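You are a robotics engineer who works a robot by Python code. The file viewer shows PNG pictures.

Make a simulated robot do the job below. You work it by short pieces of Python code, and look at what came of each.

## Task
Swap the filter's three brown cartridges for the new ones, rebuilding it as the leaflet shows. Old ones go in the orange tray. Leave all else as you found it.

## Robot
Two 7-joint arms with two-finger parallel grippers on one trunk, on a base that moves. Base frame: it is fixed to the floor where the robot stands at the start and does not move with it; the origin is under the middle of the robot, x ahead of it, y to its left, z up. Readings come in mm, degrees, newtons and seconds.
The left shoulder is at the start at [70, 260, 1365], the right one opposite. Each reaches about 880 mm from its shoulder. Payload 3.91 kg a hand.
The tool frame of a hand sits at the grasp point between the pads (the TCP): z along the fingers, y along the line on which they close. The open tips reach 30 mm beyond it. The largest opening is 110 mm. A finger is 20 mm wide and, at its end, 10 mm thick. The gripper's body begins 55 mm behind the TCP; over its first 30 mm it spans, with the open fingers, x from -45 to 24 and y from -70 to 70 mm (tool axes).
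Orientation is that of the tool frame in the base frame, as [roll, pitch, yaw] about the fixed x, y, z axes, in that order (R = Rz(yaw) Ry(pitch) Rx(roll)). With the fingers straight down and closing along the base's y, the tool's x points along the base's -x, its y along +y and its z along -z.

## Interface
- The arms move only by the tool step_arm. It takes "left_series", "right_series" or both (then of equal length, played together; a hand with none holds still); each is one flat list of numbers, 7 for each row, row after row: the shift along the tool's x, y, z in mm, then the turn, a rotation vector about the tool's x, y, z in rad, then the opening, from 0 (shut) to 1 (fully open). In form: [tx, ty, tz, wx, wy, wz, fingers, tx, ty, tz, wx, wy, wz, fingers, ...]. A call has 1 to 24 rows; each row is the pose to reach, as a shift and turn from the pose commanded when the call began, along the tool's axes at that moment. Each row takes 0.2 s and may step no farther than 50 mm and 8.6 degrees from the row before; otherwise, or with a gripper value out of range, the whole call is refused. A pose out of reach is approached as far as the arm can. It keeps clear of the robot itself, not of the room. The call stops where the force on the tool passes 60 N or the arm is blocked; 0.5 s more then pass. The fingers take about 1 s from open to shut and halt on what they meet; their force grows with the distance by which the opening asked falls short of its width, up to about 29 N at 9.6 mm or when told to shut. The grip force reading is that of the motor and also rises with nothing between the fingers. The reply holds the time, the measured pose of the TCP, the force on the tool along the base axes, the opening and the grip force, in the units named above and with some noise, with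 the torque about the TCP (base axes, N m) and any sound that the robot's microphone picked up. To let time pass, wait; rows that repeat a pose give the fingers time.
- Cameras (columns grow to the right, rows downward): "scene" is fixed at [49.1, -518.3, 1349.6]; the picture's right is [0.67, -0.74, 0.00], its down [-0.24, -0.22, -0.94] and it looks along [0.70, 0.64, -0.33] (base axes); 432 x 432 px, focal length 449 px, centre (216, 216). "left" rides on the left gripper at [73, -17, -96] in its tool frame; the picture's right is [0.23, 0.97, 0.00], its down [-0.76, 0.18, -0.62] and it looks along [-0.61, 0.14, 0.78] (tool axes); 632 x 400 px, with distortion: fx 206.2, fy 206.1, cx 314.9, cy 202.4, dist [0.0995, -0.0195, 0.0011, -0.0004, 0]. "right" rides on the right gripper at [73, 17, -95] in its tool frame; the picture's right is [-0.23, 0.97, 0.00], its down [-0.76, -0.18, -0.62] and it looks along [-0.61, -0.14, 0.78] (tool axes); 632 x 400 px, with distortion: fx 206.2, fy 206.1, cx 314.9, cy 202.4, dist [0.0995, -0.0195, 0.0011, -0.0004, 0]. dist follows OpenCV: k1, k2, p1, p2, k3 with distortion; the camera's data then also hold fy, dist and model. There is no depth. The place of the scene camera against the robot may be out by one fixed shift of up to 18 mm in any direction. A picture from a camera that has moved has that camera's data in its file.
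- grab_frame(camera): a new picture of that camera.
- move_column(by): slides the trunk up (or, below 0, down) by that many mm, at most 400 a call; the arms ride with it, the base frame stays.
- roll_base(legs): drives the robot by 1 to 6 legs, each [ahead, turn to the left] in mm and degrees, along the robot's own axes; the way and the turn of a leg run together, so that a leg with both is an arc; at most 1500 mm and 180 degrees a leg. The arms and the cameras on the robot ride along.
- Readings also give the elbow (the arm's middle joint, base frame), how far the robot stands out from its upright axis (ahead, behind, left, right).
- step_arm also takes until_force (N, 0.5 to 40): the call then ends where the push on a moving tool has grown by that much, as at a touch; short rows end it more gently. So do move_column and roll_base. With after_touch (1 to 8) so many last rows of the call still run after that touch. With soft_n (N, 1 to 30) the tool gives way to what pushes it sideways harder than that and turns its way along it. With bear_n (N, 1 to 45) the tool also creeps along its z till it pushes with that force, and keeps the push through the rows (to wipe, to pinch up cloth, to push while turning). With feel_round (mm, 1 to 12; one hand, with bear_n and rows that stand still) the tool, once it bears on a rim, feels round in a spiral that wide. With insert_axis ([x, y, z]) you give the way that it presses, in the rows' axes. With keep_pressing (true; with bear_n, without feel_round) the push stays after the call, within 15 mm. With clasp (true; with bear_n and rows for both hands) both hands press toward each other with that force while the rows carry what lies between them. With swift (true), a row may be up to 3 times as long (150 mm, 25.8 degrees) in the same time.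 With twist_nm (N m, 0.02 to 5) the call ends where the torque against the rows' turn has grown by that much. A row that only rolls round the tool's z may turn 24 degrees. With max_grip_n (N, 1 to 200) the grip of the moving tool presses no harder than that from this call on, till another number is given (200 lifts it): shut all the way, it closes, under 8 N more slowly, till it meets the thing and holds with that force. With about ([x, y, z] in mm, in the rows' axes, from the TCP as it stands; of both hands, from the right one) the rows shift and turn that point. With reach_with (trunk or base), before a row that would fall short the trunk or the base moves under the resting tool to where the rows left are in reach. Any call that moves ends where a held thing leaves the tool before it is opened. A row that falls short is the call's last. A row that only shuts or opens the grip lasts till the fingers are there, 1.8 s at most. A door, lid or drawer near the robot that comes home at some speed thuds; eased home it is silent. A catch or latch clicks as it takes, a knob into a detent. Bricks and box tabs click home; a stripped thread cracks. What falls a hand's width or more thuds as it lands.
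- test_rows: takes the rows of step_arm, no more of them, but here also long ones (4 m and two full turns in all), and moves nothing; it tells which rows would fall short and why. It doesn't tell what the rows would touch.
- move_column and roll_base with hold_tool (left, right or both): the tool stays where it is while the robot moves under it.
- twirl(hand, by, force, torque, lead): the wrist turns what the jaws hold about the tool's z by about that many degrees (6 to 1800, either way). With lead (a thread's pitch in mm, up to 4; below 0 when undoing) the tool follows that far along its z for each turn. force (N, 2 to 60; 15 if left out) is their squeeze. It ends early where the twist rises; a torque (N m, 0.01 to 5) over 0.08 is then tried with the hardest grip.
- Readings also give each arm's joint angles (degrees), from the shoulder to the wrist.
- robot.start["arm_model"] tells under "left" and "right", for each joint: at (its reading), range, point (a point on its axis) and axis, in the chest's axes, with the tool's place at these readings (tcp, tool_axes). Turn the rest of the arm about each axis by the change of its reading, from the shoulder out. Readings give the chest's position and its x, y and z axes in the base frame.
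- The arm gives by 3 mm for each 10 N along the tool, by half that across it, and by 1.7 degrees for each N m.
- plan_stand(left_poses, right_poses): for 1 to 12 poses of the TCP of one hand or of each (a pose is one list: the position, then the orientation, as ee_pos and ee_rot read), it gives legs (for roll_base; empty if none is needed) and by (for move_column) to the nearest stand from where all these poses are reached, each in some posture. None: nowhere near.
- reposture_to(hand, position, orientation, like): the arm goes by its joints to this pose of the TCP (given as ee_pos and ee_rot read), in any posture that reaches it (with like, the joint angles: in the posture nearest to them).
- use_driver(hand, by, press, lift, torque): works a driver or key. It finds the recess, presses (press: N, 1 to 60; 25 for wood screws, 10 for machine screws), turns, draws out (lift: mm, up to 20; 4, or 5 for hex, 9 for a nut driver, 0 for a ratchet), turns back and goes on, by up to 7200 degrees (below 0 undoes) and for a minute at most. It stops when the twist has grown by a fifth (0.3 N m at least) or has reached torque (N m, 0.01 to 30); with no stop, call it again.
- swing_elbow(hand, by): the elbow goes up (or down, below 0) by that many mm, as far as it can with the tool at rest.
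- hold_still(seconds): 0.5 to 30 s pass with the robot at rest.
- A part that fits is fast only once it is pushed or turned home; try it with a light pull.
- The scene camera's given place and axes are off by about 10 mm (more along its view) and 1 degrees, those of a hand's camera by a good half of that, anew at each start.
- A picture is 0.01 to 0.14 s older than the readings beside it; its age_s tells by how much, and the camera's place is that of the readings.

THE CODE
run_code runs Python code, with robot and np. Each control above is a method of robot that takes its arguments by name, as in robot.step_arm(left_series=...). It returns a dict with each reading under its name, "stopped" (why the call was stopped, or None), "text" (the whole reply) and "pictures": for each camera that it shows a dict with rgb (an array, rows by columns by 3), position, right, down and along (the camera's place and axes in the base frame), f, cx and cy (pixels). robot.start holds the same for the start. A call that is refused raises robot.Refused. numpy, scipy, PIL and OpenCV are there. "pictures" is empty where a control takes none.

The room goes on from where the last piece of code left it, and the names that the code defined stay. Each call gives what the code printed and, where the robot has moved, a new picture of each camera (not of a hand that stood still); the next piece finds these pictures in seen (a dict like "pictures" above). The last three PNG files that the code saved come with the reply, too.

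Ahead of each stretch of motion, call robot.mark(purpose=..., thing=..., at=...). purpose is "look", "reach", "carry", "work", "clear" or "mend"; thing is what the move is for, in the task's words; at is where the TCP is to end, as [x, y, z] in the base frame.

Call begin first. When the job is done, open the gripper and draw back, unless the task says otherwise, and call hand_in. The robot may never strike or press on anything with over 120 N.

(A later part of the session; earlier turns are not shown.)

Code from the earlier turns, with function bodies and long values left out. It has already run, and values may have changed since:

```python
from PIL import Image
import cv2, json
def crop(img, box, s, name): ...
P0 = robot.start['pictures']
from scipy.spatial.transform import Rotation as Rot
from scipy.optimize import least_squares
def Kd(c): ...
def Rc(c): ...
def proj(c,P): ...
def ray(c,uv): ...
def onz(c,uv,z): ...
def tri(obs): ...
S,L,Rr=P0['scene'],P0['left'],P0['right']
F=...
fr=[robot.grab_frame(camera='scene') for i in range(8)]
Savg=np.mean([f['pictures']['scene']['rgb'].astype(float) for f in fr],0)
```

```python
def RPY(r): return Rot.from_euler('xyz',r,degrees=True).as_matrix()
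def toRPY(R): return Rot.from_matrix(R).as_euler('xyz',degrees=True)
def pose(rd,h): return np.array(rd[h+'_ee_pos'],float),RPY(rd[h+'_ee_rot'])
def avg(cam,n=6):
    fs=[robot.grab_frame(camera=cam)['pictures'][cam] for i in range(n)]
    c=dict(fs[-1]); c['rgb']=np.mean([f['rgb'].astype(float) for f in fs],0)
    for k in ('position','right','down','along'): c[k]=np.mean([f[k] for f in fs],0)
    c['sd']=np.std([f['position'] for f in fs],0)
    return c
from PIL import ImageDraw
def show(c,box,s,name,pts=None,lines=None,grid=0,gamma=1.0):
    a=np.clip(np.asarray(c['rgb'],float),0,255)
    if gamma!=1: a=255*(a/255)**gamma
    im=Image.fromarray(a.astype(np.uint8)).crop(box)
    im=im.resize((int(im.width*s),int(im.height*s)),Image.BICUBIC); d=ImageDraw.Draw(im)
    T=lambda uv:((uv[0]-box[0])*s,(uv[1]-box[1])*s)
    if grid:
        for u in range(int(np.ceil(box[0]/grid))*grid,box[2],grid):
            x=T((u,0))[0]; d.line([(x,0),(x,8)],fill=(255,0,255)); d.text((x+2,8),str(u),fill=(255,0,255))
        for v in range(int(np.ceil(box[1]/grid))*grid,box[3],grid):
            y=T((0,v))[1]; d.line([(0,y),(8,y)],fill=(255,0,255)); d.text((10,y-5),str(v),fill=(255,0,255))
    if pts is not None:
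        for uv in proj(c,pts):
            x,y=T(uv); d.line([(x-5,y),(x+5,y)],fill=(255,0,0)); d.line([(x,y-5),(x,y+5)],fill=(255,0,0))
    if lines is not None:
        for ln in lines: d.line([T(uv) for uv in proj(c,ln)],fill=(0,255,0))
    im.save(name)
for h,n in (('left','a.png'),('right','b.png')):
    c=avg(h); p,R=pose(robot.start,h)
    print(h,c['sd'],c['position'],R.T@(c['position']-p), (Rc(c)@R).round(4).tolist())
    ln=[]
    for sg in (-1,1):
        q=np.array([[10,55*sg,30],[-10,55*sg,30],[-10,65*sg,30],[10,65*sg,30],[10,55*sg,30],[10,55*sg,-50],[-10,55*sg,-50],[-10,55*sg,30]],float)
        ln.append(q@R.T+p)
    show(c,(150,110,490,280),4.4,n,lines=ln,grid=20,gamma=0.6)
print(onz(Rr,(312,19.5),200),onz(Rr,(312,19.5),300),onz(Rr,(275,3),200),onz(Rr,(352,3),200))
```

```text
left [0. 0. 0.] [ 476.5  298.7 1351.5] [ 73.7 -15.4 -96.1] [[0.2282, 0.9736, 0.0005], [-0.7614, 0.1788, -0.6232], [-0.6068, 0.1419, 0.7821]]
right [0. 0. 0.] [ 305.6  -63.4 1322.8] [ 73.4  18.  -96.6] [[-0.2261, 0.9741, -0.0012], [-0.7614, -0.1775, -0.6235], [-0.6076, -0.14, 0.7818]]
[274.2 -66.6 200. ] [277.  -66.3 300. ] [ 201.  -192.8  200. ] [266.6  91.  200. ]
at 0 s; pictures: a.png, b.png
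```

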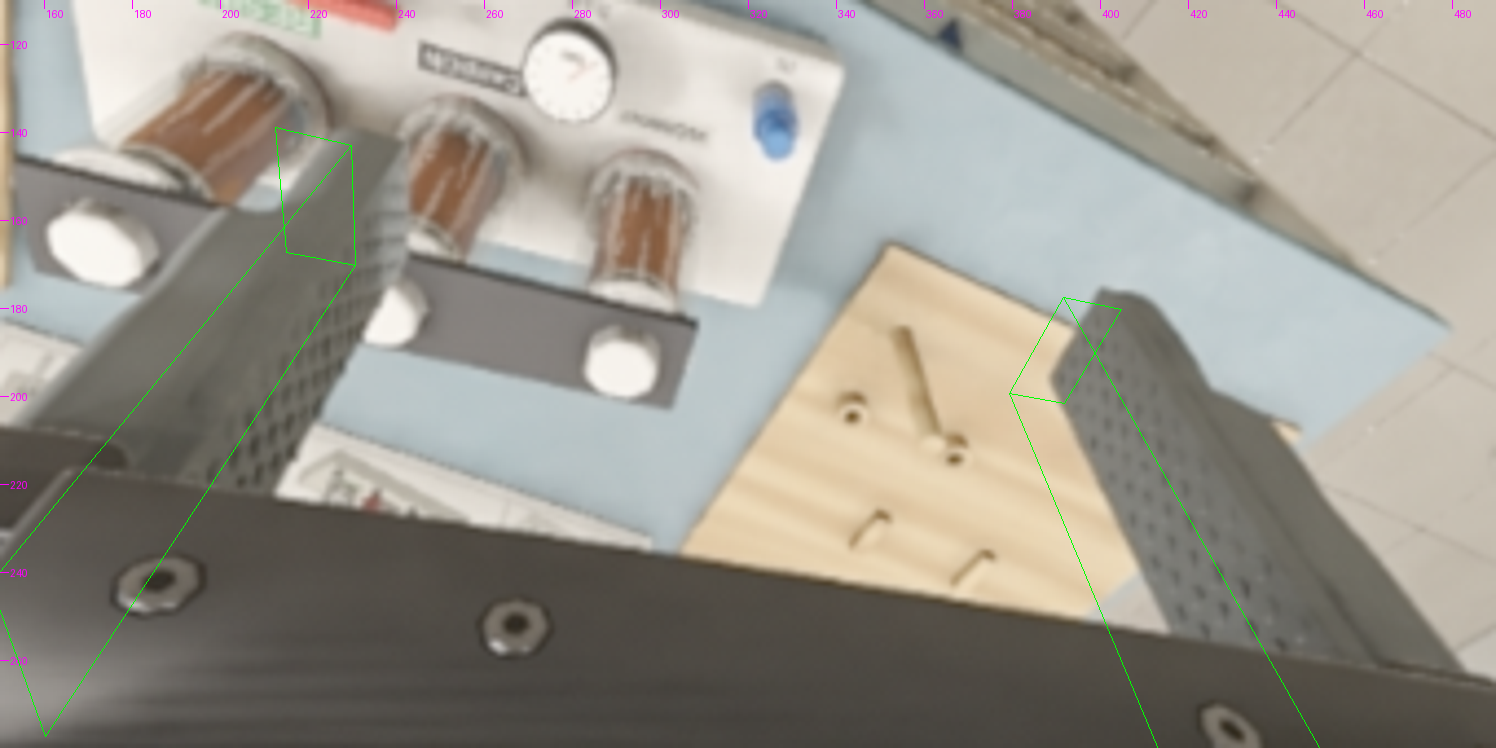

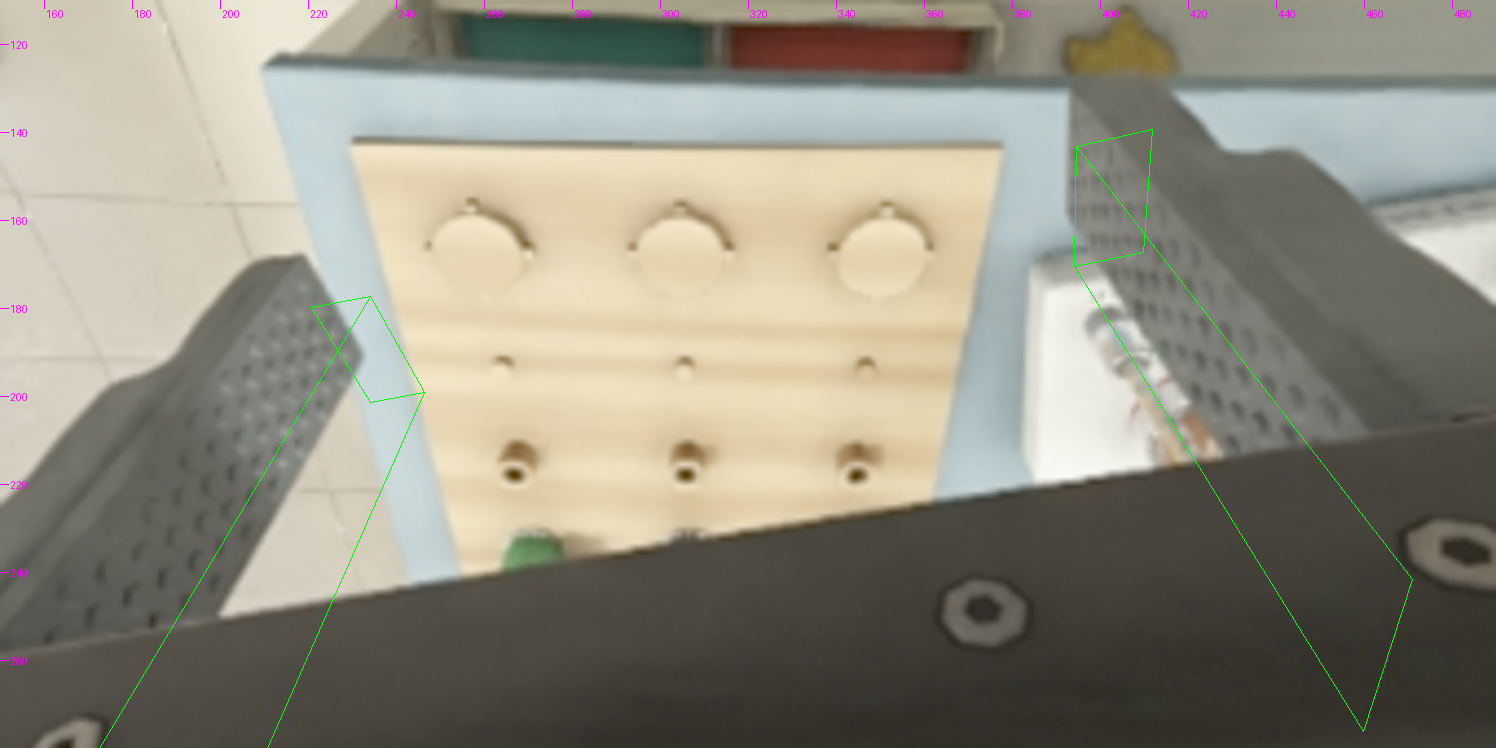

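```python
IM={'S0':dict(P0['scene'],cam='scene'),'L0':dict(P0['left'],cam='left'),'R0':dict(P0['right'],cam='right')}
IM['S0']['rgb']=Savg
def orth(M):
    U,_,V=np.linalg.svd(M); return U@V
MR={'left':orth(Rc(P0['left'])@RPY([180,0,180])),'right':orth(np.array([[-0.2282,0.9736,-0.0005],[-0.7614,-0.1788,-0.6232],[-0.6068,-0.1419,0.7821]]))}
MP={'left':np.array([73.,-17,-96]),'right':np.array([73.,17,-95])}
OBS=[]  # image, name, uv, sigma
def add(img,d,s=0.7):
    for k,uv in d.items():
        OBS[:]=[o for o in OBS if not(o[0]==img and o[1]==k)]
        OBS.append((img,k,np.array(uv,float),s))
for k,o in F.items():
    for c,uv in o: add('S0' if c is S else 'L0' if c is L else 'R0',{k:uv},1.0)
add('S0',{'leafTR':(356.5,144.5),'lbc':(73.3,201.3)},1.0); add('L0',{'leafTR':(58.5,314),'lbc':(352,165)},1.0)
OBS[:]=[o for o in OBS if o[1]!='lbc']
FING={'left':[((10,-55,30),(242,141.8)),((10,55,30),(400,175.7)),((-10,55,30),(388.6,196))],
      'right':[((10,-55,30),(218.9,168)),((-10,-55,30),(232.3,190.7)),((10,55,30),(393.2,130)),((-10,55,30),(392.7,158.2))]}
CAL={k:np.zeros(6) for k in ('scene','left','right')}
def cc(c,cal=None,cam=None):
    cam=cam or c['cam']; x=(cal or CAL)[cam]; R=orth(Rc(c)); d=dict(c)
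    d['position']=np.array(c['position'],float)+R.T@x[:3]
    R2=Rot.from_rotvec(np.radians(x[3:])).as_matrix()@R
    d['right'],d['down'],d['along']=R2
    return d
def toolcam(h,cal=None):
    c=dict(P0[h]); c['position']=MP[h]; c['right'],c['down'],c['along']=MR[h]
    return cc(c,cal,h)
PT={}
SAMEZ=[['ped1','ped2','ped3'],['sock1','sock2','sock3'],['boardc1','boardc2'],['white','black'],['k1','k3'],['basec','basec2']]
EXTRA=[]
def BA(verbose=True,fs=1.0):
    names=sorted({o[1] for o in OBS}); names=[n for n in names if sum(o[1]==n for o in OBS)>=2]
    ob=[o for o in OBS if o[1] in names]; ix={n:i for i,n in enumerate(names)}
    X0=np.array([tri([(cc(IM[o[0]]),o[2]) for o in ob if o[1]==n])[0] for n in names])
    by={}
    for o in ob: by.setdefault(o[0],[]).append(o)
    def un(x): return {'scene':x[:6],'left':x[6:12],'right':x[12:18]},x[18:].reshape(-1,3)
    def res(x):
        cal,X=un(x); r=[]
        for im,oo in by.items():
            r.append(((proj(cc(IM[im],cal),X[[ix[o[1]] for o in oo]])-np.array([o[2] for o in oo]))/np.array([o[3] for o in oo])[:,None]).ravel())
        for h in FING: r.append((proj(toolcam(h,cal),[f[0] for f in FING[h]])-np.array([f[1] for f in FING[h]])).ravel()/fs)
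        r.append(cal['scene']/[14,14,16,1,1,1])
        for h in FING: r.append(cal[h]/[5,5,6,.7,.7,.7])
        for g in SAMEZ:
            z=np.array([X[ix[n],2] for n in g if n in ix])
            if len(z)>1: r.append((z-z.mean())/0.3)
        for e in EXTRA: r.append(np.atleast_1d(e({n:X[ix[n]] for n in names})))
        return np.concatenate(r)
    s=least_squares(res,np.r_[CAL['scene'],CAL['left'],CAL['right'],X0.ravel()],loss='soft_l1',f_scale=1.5,x_scale='jac')
    cal,X=un(s.x); CAL.update(cal); PT.update({n:X[ix[n]] for n in names})
    sd=np.sqrt(np.diag(np.linalg.inv(s.jac.T@s.jac)))
    if verbose:
        for i,k in enumerate(cal): print(k,np.round(cal[k],2).tolist(),'sd',np.round(sd[6*i:6*i+6],2).tolist())
        for n in names: print(n,X[ix[n]],'sd',sd[18+3*ix[n]:21+3*ix[n]],' '.join('%s%s'%(o[0],(proj(cc(IM[o[0]]),X[ix[n]])[0]-o[2]).round(1)) for o in ob if o[1]==n))
        for h in FING: print(h,(proj(toolcam(h),[f[0] for f in FING[h]])-np.array([f[1] for f in FING[h]])).round(1).tolist())
BA()
AM=robot.start['arm_model']
def FK(h,q,allp=False):
    m=AM[h]; R=np.eye(3); t=np.zeros(3); pts=[]; axs=[]
    for i in range(7):
        a=np.array(m['axis'][i]); a=a/np.linalg.norm(a); p=np.array(m['point'][i])
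        pts.append(R@p+t); axs.append(R@a)
        Ri=Rot.from_rotvec(a*np.radians(q[i]-m['at'][i])).as_matrix()
        t=R@(p-Ri@p)+t; R=R@Ri
    p=R@np.array(m['tcp'])+t; Rt=R@np.array(m['tool_axes']).T
    return (p,Rt,np.array(pts),np.array(axs)) if allp else (p,Rt)
def IK(h,p,R,q0,stand=(0,0,0,1365),margin=3):
    Rz=RPY([0,0,stand[2]]); pl=Rz.T@(np.array(p)-[stand[0],stand[1],stand[3]]); Rl=Rz.T@R
    rg=np.array(AM[h]['range']); lo=rg[:,0]+margin; hi=rg[:,1]-margin
    def res(q):
        a,b=FK(h,q); return np.r_[a-pl,300*Rot.from_matrix(b@Rl.T).as_rotvec(),0.01*(q-q0)]
    s=least_squares(res,np.clip(q0,lo+.01,hi-.01),bounds=(lo,hi),max_nfev=60)
    return s.x,np.linalg.norm(s.fun[:6])
def Rdown(yaw,tilt=0):
    # yaw: heading in which the hand camera looks (tool -x); tilt: fingers lean towards that heading
    return RPY([0,0,yaw])@RPY([0,-tilt,0])@np.diag([-1.,1,-1])
print(Rdown(0,30).round(2))
```

```text
scene [-7.15, 9.3, -3.66, 0.79, -0.94, -0.04] sd [6.32, 8.88, 8.19, 0.53, 0.37, 0.41]
left [-4.13, 1.09, -2.76, 0.24, 0.36, -0.04] sd [1.22, 1.39, 1.09, 0.51, 0.4, 0.27]
right [6.13, 5.6, 9.7, -0.01, -0.22, 0.29] sd [0.93, 1.22, 0.81, 0.46, 0.32, 0.23]
basec [605.5 377.2 917.8] sd [4.1 3.7 5.9] S0[-0.4 -0.2] L0[-0.4  1.3] R0[-0.2 -1.4]
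basec2 [591.3  47.2 917.8] sd [3.8 2.5 5.9] S0[ 0.4 -0.5] L0[ 0.2 -0.4]
black [ 761.1 -182.6  986.4] sd [5.7 4.1 6. ] S0[-0.1 -0.3] L0[-0.1  0. ]
boardc1 [521.1  31.4 890.7] sd [3.9 2.6 6.5] S0[-0.1 -0.3] R0[-0.2 -0. ]
boardc2 [ 452.  -272.9  890.7] sd [3.4 4.7 6.5] S0[-0.   0.2] R0[0.1 0.1]
gauge [622.5 258.1 966.1] sd [3.5 2.2 5.1] S0[-0. -0.] L0[ 0.1 -0.1] R0[-0.1  0.1]
inlet [625.5 350.3 975.4] sd [3.8 3.1 5.5] S0[-0.8 -0.1] L0[ 0.4 -0.3] R0[-0.4  0.8]
k1 [ 691.3  300.1 1068.5] sd [3.8 2.3 4.2] S0[-0.   0.3] L0[-0.3  0. ] R0[0.3 0.2]
k3 [ 681.7  118.9 1068.5] sd [3.7 2.1 4.2] S0[-0.3  0.8] L0[-0.1  0.3]
leafTR [1015.   -86.1 1149.4] sd [8.1 4.3 5.6] S0[ 0.1 -0.3] L0[ 0.  -0.2]
ped1 [560.4 -32.4 902.7] sd [3.7 2.5 6.1] S0[-0.1 -0.1] L0[ 0.2 -0.1] R0[-0.3  0.1]
ped2 [ 537.1 -133.   902.7] sd [3.9 3.2 6.1] S0[ 0.2 -0.1] R0[ 0.1 -0.3]
ped3 [ 513.4 -234.3  902.7] sd [3.7 4.3 6.1] S0[ 0.1 -0.2] R0[-0.  -0.2]
sock1 [700.4 -62.6 912.1] sd [5.1 2.9 6.5] S0[-0.2  0.1] L0[-0.8  0.5] R0[ 0.9 -0.2]
sock2 [ 678.  -164.3  912.1] sd [5.1 3.6 6.5] S0[0.2 0.5] L0[ 0.1 -0.1] R0[0.3 0.1]
sock3 [ 653.9 -265.6  912.1] sd [5.3 4.8 6.5] S0[ 0.1 -0. ] R0[ 0.1 -0.1]
tablecL [691.4 784.2 880.2] sd [ 8.2 15.3 10.9] S0[ 1.1 -0. ] L0[ 0.5 -0.4]
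white [783.4 -82.4 986.4] sd [5.7 3.4 6. ] S0[0.1 0.5] L0[0.1 0. ]
left [[0.3, -0.3], [0.3, -0.5], [-0.9, 0.9]]
right [[-0.5, -1.0], [0.9, 0.9], [-0.0, -0.8], [-0.2, 2.1]]
[[-0.9  0.   0.5]
 [ 0.   1.   0. ]
 [-0.5  0.  -0.9]]
at 0 s; pictures: none, as the robot has not moved
```

```python
Lc=cc(IM['L0']); Sc=cc(IM['S0']); Rcc=cc(IM['R0'])
print('left board',[onz(Lc,p,891) for p in [(352,165),(445,207),(305,235),(355.5,185),(350.5,227),(374,235.5),(343.5,202),(367,211.5)]])
print('left board S',[onz(Sc,p,891) for p in [(73.3,201.3),(121.6,222.5),(103.5,207),(109.5,198),(129,211),(206,207)]])
print('tray',[onz(Sc,p,915) for p in [(325.5,251),(367,238.5),(414,295)]], [onz(Lc,p,915) for p in [(131,187),(0,152),(122,225)]])
print('edge',[onz(Rcc,p,885) for p in [(210,125),(380,128.5),(632,130)]],[onz(Lc,p,885) for p in [(479,185),(170,0)]])
print('green',onz(Sc,(384,278.5),986.4),'leaf',onz(Sc,(204.5,213),887),onz(Lc,(150.5,183),887),onz(Lc,(298,233),887))
def PS(p,R): return list(map(float,p))+list(map(float,toRPY(R)))
lp=[PS((691,300,1040),Rdown(-93)),PS((682,119,1040),Rdown(-93)),PS((682,119,1200),Rdown(-93)),PS((780,520,1010),Rdown(-93))]
rp=[PS((691,300,990),Rdown(87)),PS((691,300,1120),Rdown(87)),PS((682,119,990),Rdown(87)),PS((783,-82,970),Rdown(87)),PS((738,-283,970),Rdown(87)),PS((890,-170,970),Rdown(87))]
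print(robot.plan_stand(left_poses=lp,right_poses=rp)['text'])
print(robot.plan_stand(left_poses=lp)['text'])
print(robot.plan_stand(right_poses=rp)['text'])
for h in ('left','right'):
    q0=np.array(AM[h]['at']); sg=1 if h=='left' else -1
    for ang in (-45,-20,0,20):
        out=[]
        for r in (600,640,660,680,700,720):
            p=(70+r*np.cos(np.radians(ang*sg)),260*sg+r*np.sin(np.radians(ang*sg)),1130)
            q,e=IK(h,p,Rdown(-90*sg),q0); out.append(round(e))
        print(h,ang,out,q)
```

```text
left board [array([701.9, 439.1, 891. ]), array([772.3, 737.3, 891. ]), array([981.7, 374.7, 891. ]), array([756.7, 468.4, 891. ]), array([911.8, 507.9, 891. ]), array([931.2, 594.5, 891. ]), array([819.9, 455.2, 891. ]), array([838.6, 533.8, 891. ])]
left board S [array([772.7, 739.1, 891. ]), array([757.2, 467.4, 891. ]), array([803.9, 619.2, 891. ]), array([872.1, 681.9, 891. ]), array([833.3, 530.5, 891. ]), array([1018.1,  382.8,  891. ])]
tray [array([918.3, -82.9, 915. ]), array([1054.3, -122.6,  915. ]), array([ 848.6, -305.9,  915. ])] [array([876. , -77.8, 915. ]), array([ 838.1, -299.6,  915. ]), array([1023.3, -137.8,  915. ])]
edge [array([ 412.2, -297.5,  885. ]), array([493.1,  38.3, 885. ]), array([613.3, 498.6, 885. ])] [array([690.6, 778.9, 885. ]), array([501.6,  66.7, 885. ])]
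green [ 736.1 -284.1  986.4] leaf [982.  355.8 887. ] [876.8 -52.6 887. ] [981.8 351.1 887. ]
legs: None
by: None
legs: [[0.0, 45.0], [212.1, 0.0], [0.0, -60.0]]
by: 0.0
legs: [[0.0, 26.6], [167.7, 0.0], [0.0, 3.4]]
by: -100.0
left -45 [31, 58, 72, 86, 100, 114] [ 97.2 -20.  -98.8  55.  -70.3  10.   77.8]
left -20 [0, 0, 13, 28, 43, 58] [  98.5  -18.2 -144.    25.8  -55.9   50.8   60.3]
left 0 [0, 1, 16, 30, 45, 60] [  97.2    1.5 -144.    23.8  -59.3   48.8   36.7]
left 20 [0, 3, 18, 32, 47, 62] [  96.9   21.1 -144.    21.8  -62.    47.2   13.8]
right -45 [305, 333, 347, 361, 375, 219] [  88.9  -20.  -144.     9.4   81.   107.9 -163.9]
right -20 [332, 357, 370, 383, 397, 411] [ 111.2  -20.  -144.   135.5  -81.   -58.4 -169. ]
right 0 [368, 392, 405, 418, 432, 446] [ 114.5  -11.4 -144.   141.   -81.   -48.7 -169. ]
right 20 [431, 455, 467, 480, 493, 507] [ 113.5    2.  -144.   141.   -81.   -41.7 -169. ]
at 0 s; pictures: scene
```

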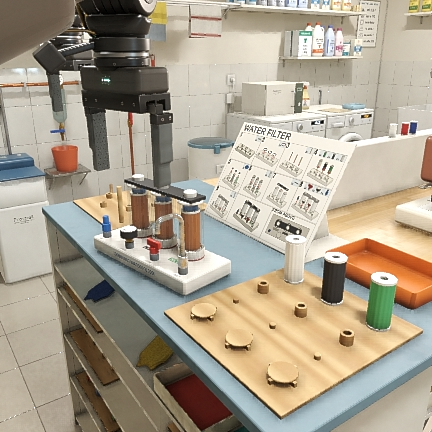

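```python
def arcs(legs,st=(0,0,0)):
    x,y,h=st; h=np.radians(h); tr=[]
    for d,t in legs:
        for i in range(50):
            h+=np.radians(t)/100; x+=d/50*np.cos(h); y+=d/50*np.sin(h); h+=np.radians(t)/100; tr.append((x,y,np.degrees(h)))
    return np.array(tr)
s=least_squares(lambda v:arcs([[45,v[0]],[v[1],7-v[0]]])[-1,:2]-[182,85],[40,160])
legs=[[45,round(s.x[0],1)],[round(s.x[1],1),round(7-s.x[0],1)]]
tr=arcs(legs); print(legs,tr[-1],(0.972*tr[:,0]-0.233*tr[:,1]).max())
LOG=[]
def brief(r,hs=('left','right')):
    LOG.append({k:v for k,v in r.items() if k!='pictures'})
    print('t',r.get('t'),'stopped:',r['stopped'])
    for h in hs: print(' ',h,r[h+'_ee_pos'],r[h+'_ee_rot'],'F',r[h+'_wrist_force'],'M',r[h+'_moment'],'w',r[h+'_grip_width'],'g',r[h+'_grasp_force'],'q',r[h+'_joint angles'])
    for l in r['text'].split('\n'):
        k=l.split(':')[0]
        if k not in robot.start and l.strip(): print('  >',l)
robot.mark(purpose='reach',thing='filter',at=[690,464,1255])
r=robot.roll_base(legs=[[float(a),float(b)] for a,b in legs])
print(r['text']); LOG.append(r)
```

```text
[[45, np.float64(44.6)], [np.float64(159.9), np.float64(-37.6)]] [182.  85.   7.] 157.0837590280511
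t: 4.7
left_ee_pos: [691.8, 456.2, 1255.4]
left_ee_rot: [180.0, 0.0, -173.6]
left_wrist_force: [-0.9, 0.4, 0.2]
left_moment: [-0.01, 0.01, 0.03]
left_grip_width: 109.8
left_grasp_force: 0.1
left_joint angles: [121.9, 35.2, -114.8, 92.5, -83.8, 25.4, 143.0]
left_elbow: [479.5, 576.2, 1527.0]
right_ee_pos: [566.3, 42.8, 1226.2]
right_ee_rot: [-180.0, -0.2, -173.5]
right_wrist_force: [-0.6, -0.3, 0.8]
right_moment: [0.0, -0.02, 0.0]
right_grip_width: 110.1
right_grasp_force: 0.1
right_joint angles: [115.8, 13.5, -92.7, 127.8, -76.8, 21.8, -153.8]
right_elbow: [624.4, -187.2, 1525.0]
trunk travel left (down, up): [-875.0, 65.0]
robot x, y, heading: [180.6, 79.8, 6.6]
stands out: [604.0, 284.0, 536.0, 387.0]
chest position: [182.8, 82.4, 1365.1]
chest axes: [[0.9937, 0.1116, -0.0008], [-0.1116, 0.9937, 0.0004], [0.0008, -0.0003, 1.0]]
at 5 s; pictures: scene, right, left
```

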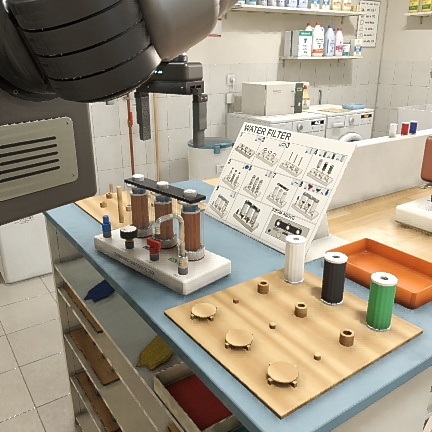

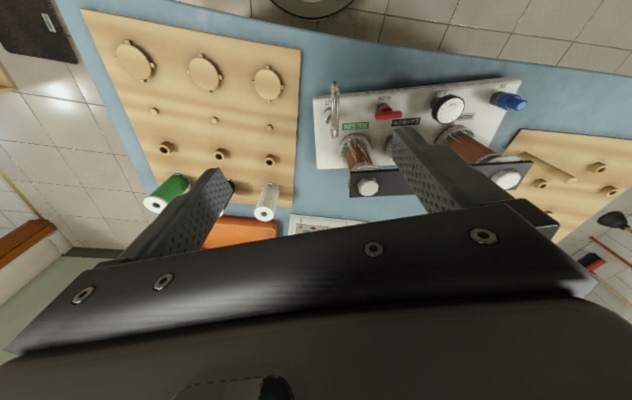

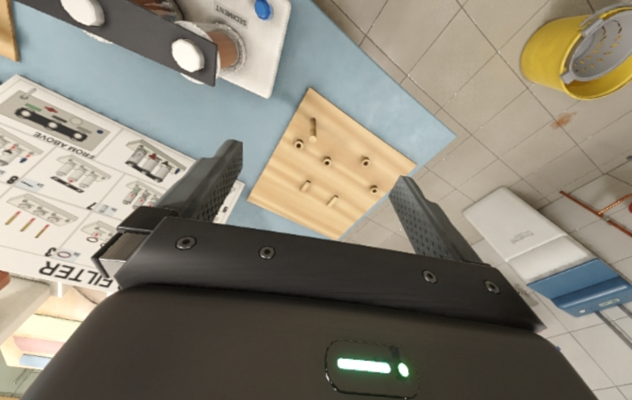

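```python
def keep(name,cam,n=5):
    IM[name]=dict(avg(cam,n),cam=cam); return IM[name]
def tcp_from(c):
    h=c['cam']; R=orth(Rc(c)).T@MR[h]; return np.array(c['position'])-R@MP[h],R
keep('L1','left');keep('R1','right');keep('S1','scene')
for n in ('L0','R0','L1','R1'):
    p,R=tcp_from(IM[n]); print(n,p,toRPY(R).round(2).tolist())
def rect(c,o,ex,ey,w,h,s,name=None):
    u,v=np.meshgrid(np.arange(0,w,1/s),np.arange(0,h,1/s))
    P=o+u[...,None]*ex+v[...,None]*ey
    uv=proj(c,P.reshape(-1,3)).reshape(u.shape+(2,)).astype(np.float32)-0.5
    im=cv2.remap(np.asarray(c['rgb'],np.float32),uv[...,0],uv[...,1],cv2.INTER_CUBIC)
    im=np.clip(im,0,255).astype(np.uint8)
    if name: Image.fromarray(im).save(name)
    return im
TR=PT['leafTR']; BR=np.array([876.8,-52.6,887]); BL=np.array([982,353,887.])
lex=(BR-BL)/np.linalg.norm(BR-BL); ley=(BR-TR); ley-=lex*(ley@lex); LH=np.linalg.norm(ley); ley/=LH; LO=BL-ley*LH
print(np.linalg.norm(BR-BL),LH,lex.round(3).tolist(),ley.round(3).tolist())
rect(cc(IM['L1']),LO-10*lex-10*ley,lex,ley,440,320,3,'a.png')
show(IM['L1'],(50,0,470,250),3.5,'b.png',grid=20)
show(IM['R1'],(300,60,632,240),4.5,'c.png',grid=20)
```

```text
L0 [ 549.5  315.7 1255.5] [180.0, 0.0, 180.0]
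R0 [ 378.5  -80.2 1227.7] [179.96, -0.07, -179.87]
L1 [ 692.9  458.4 1256.6] [-180.0, -0.02, -173.69]
R1 [ 566.4   43.  1228.2] [-179.96, -0.06, -173.64]
419.0207632086983 298.4372121811983 [-0.251, -0.968, 0.0] [-0.461, 0.12, -0.879]
at 5 s; pictures: a.png, b.png, c.png
```

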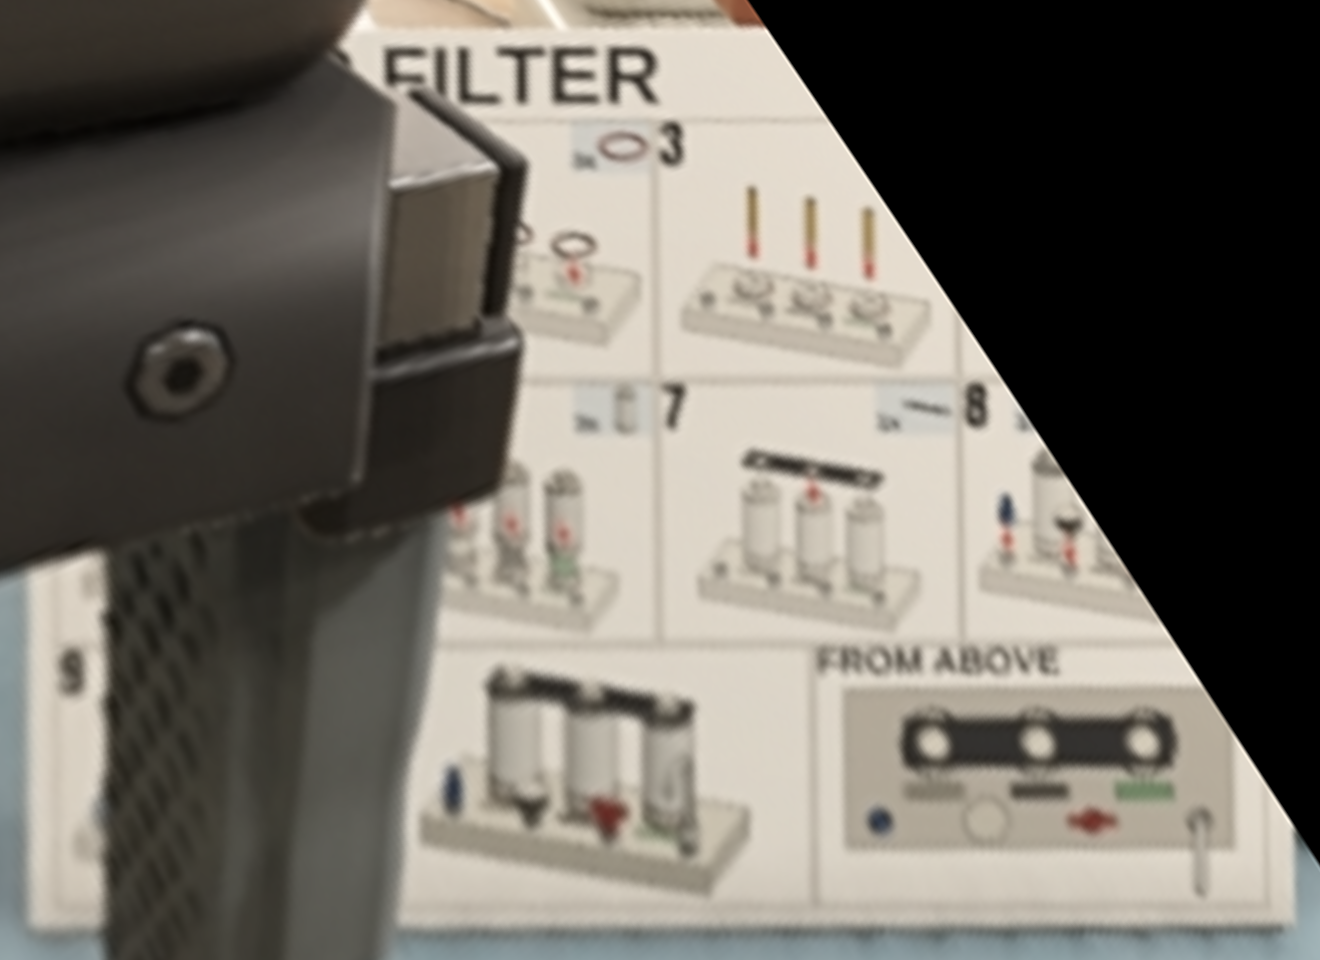

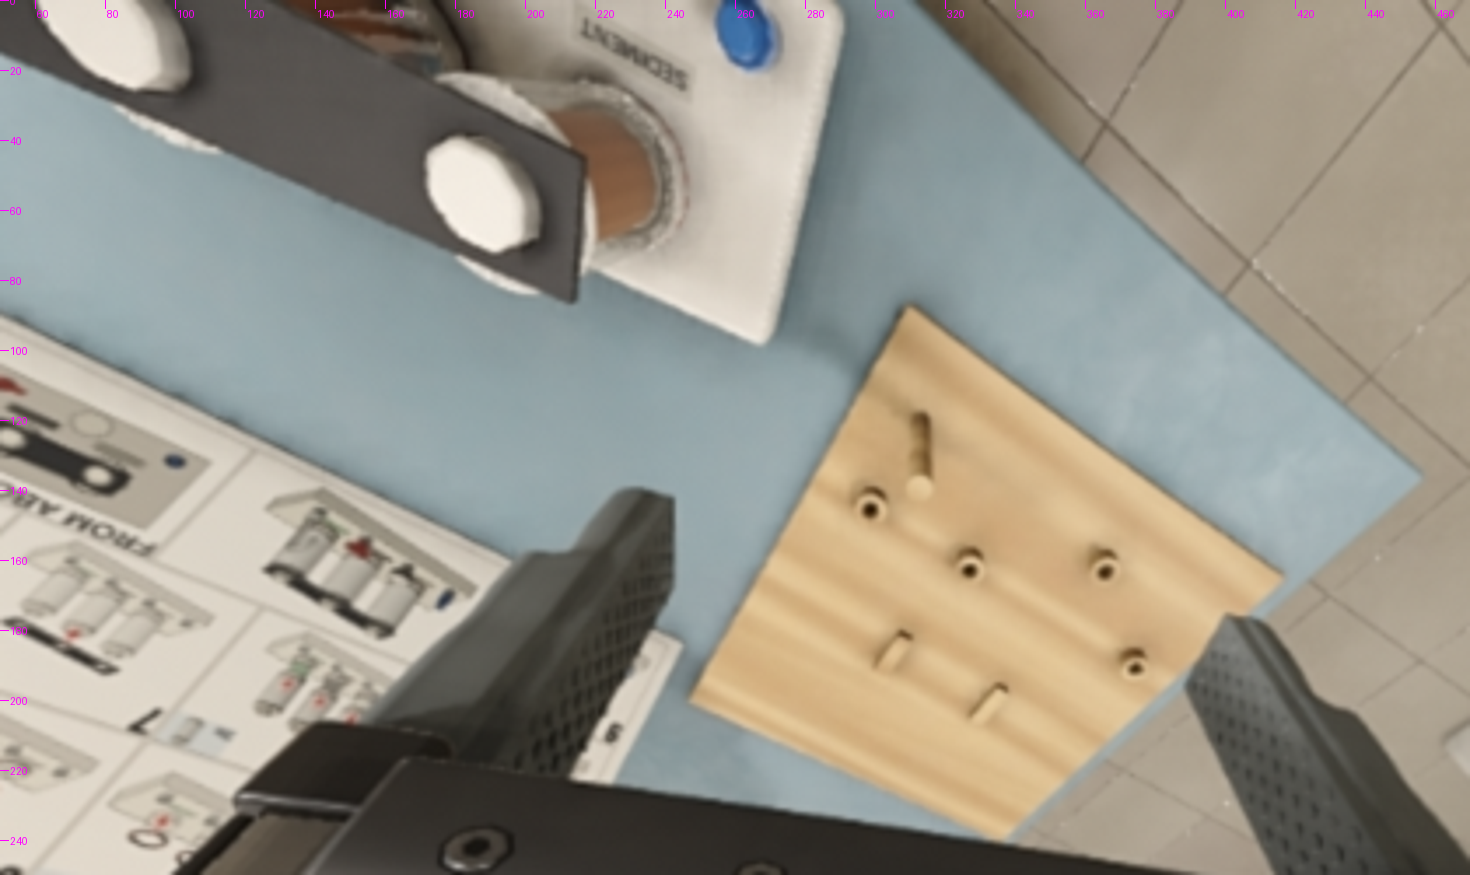

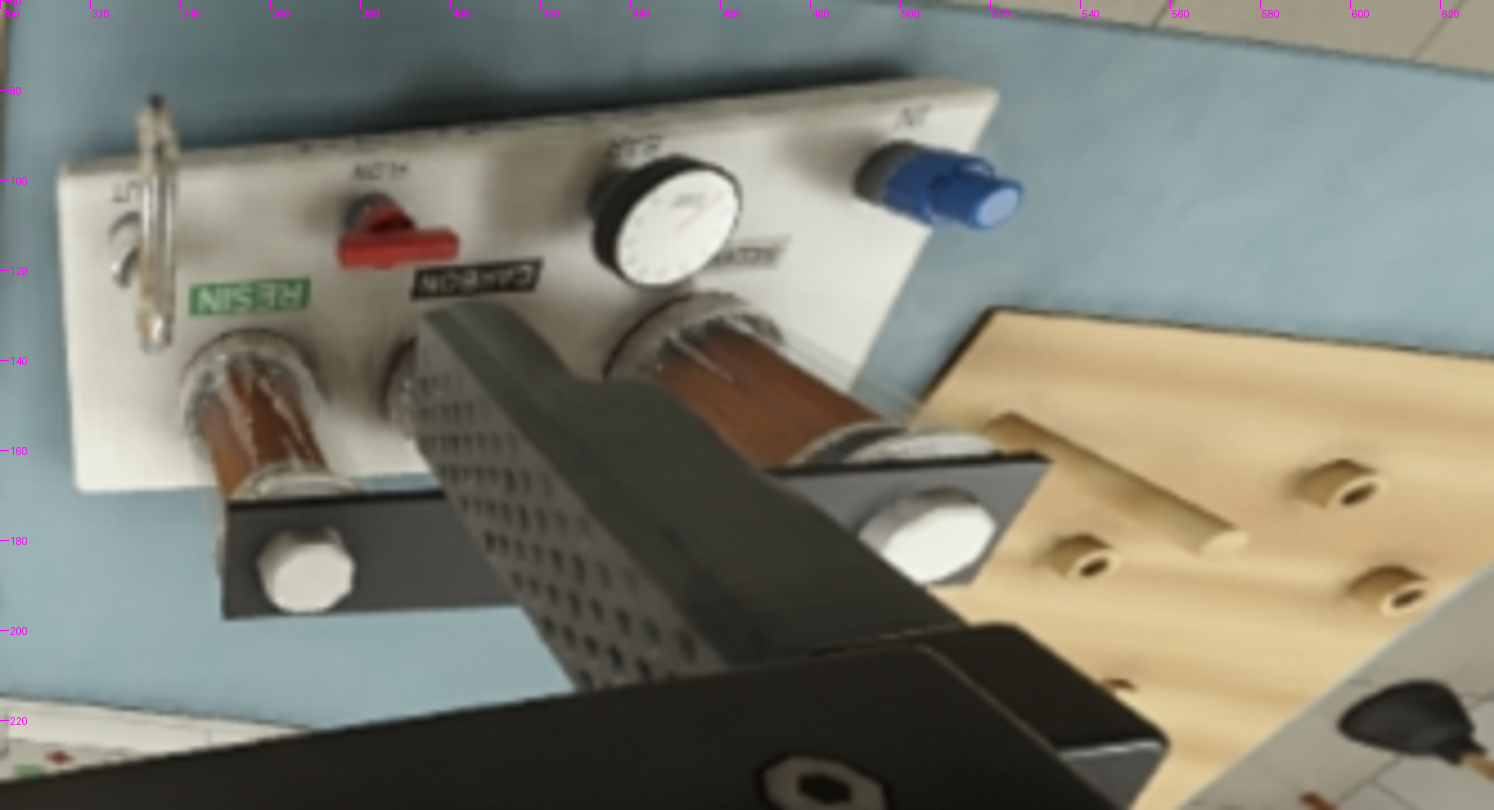

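```python
show(IM['R1'],(70,0,320,250),5,'a.png',grid=20)
show(IM['S1'],(110,165,220,265),12,'b.png',grid=10)
show(IM['R0'],(480,150,632,270),8,'c.png',grid=20)
```

```text
at 5 s; pictures: a.png, b.png, c.png
```

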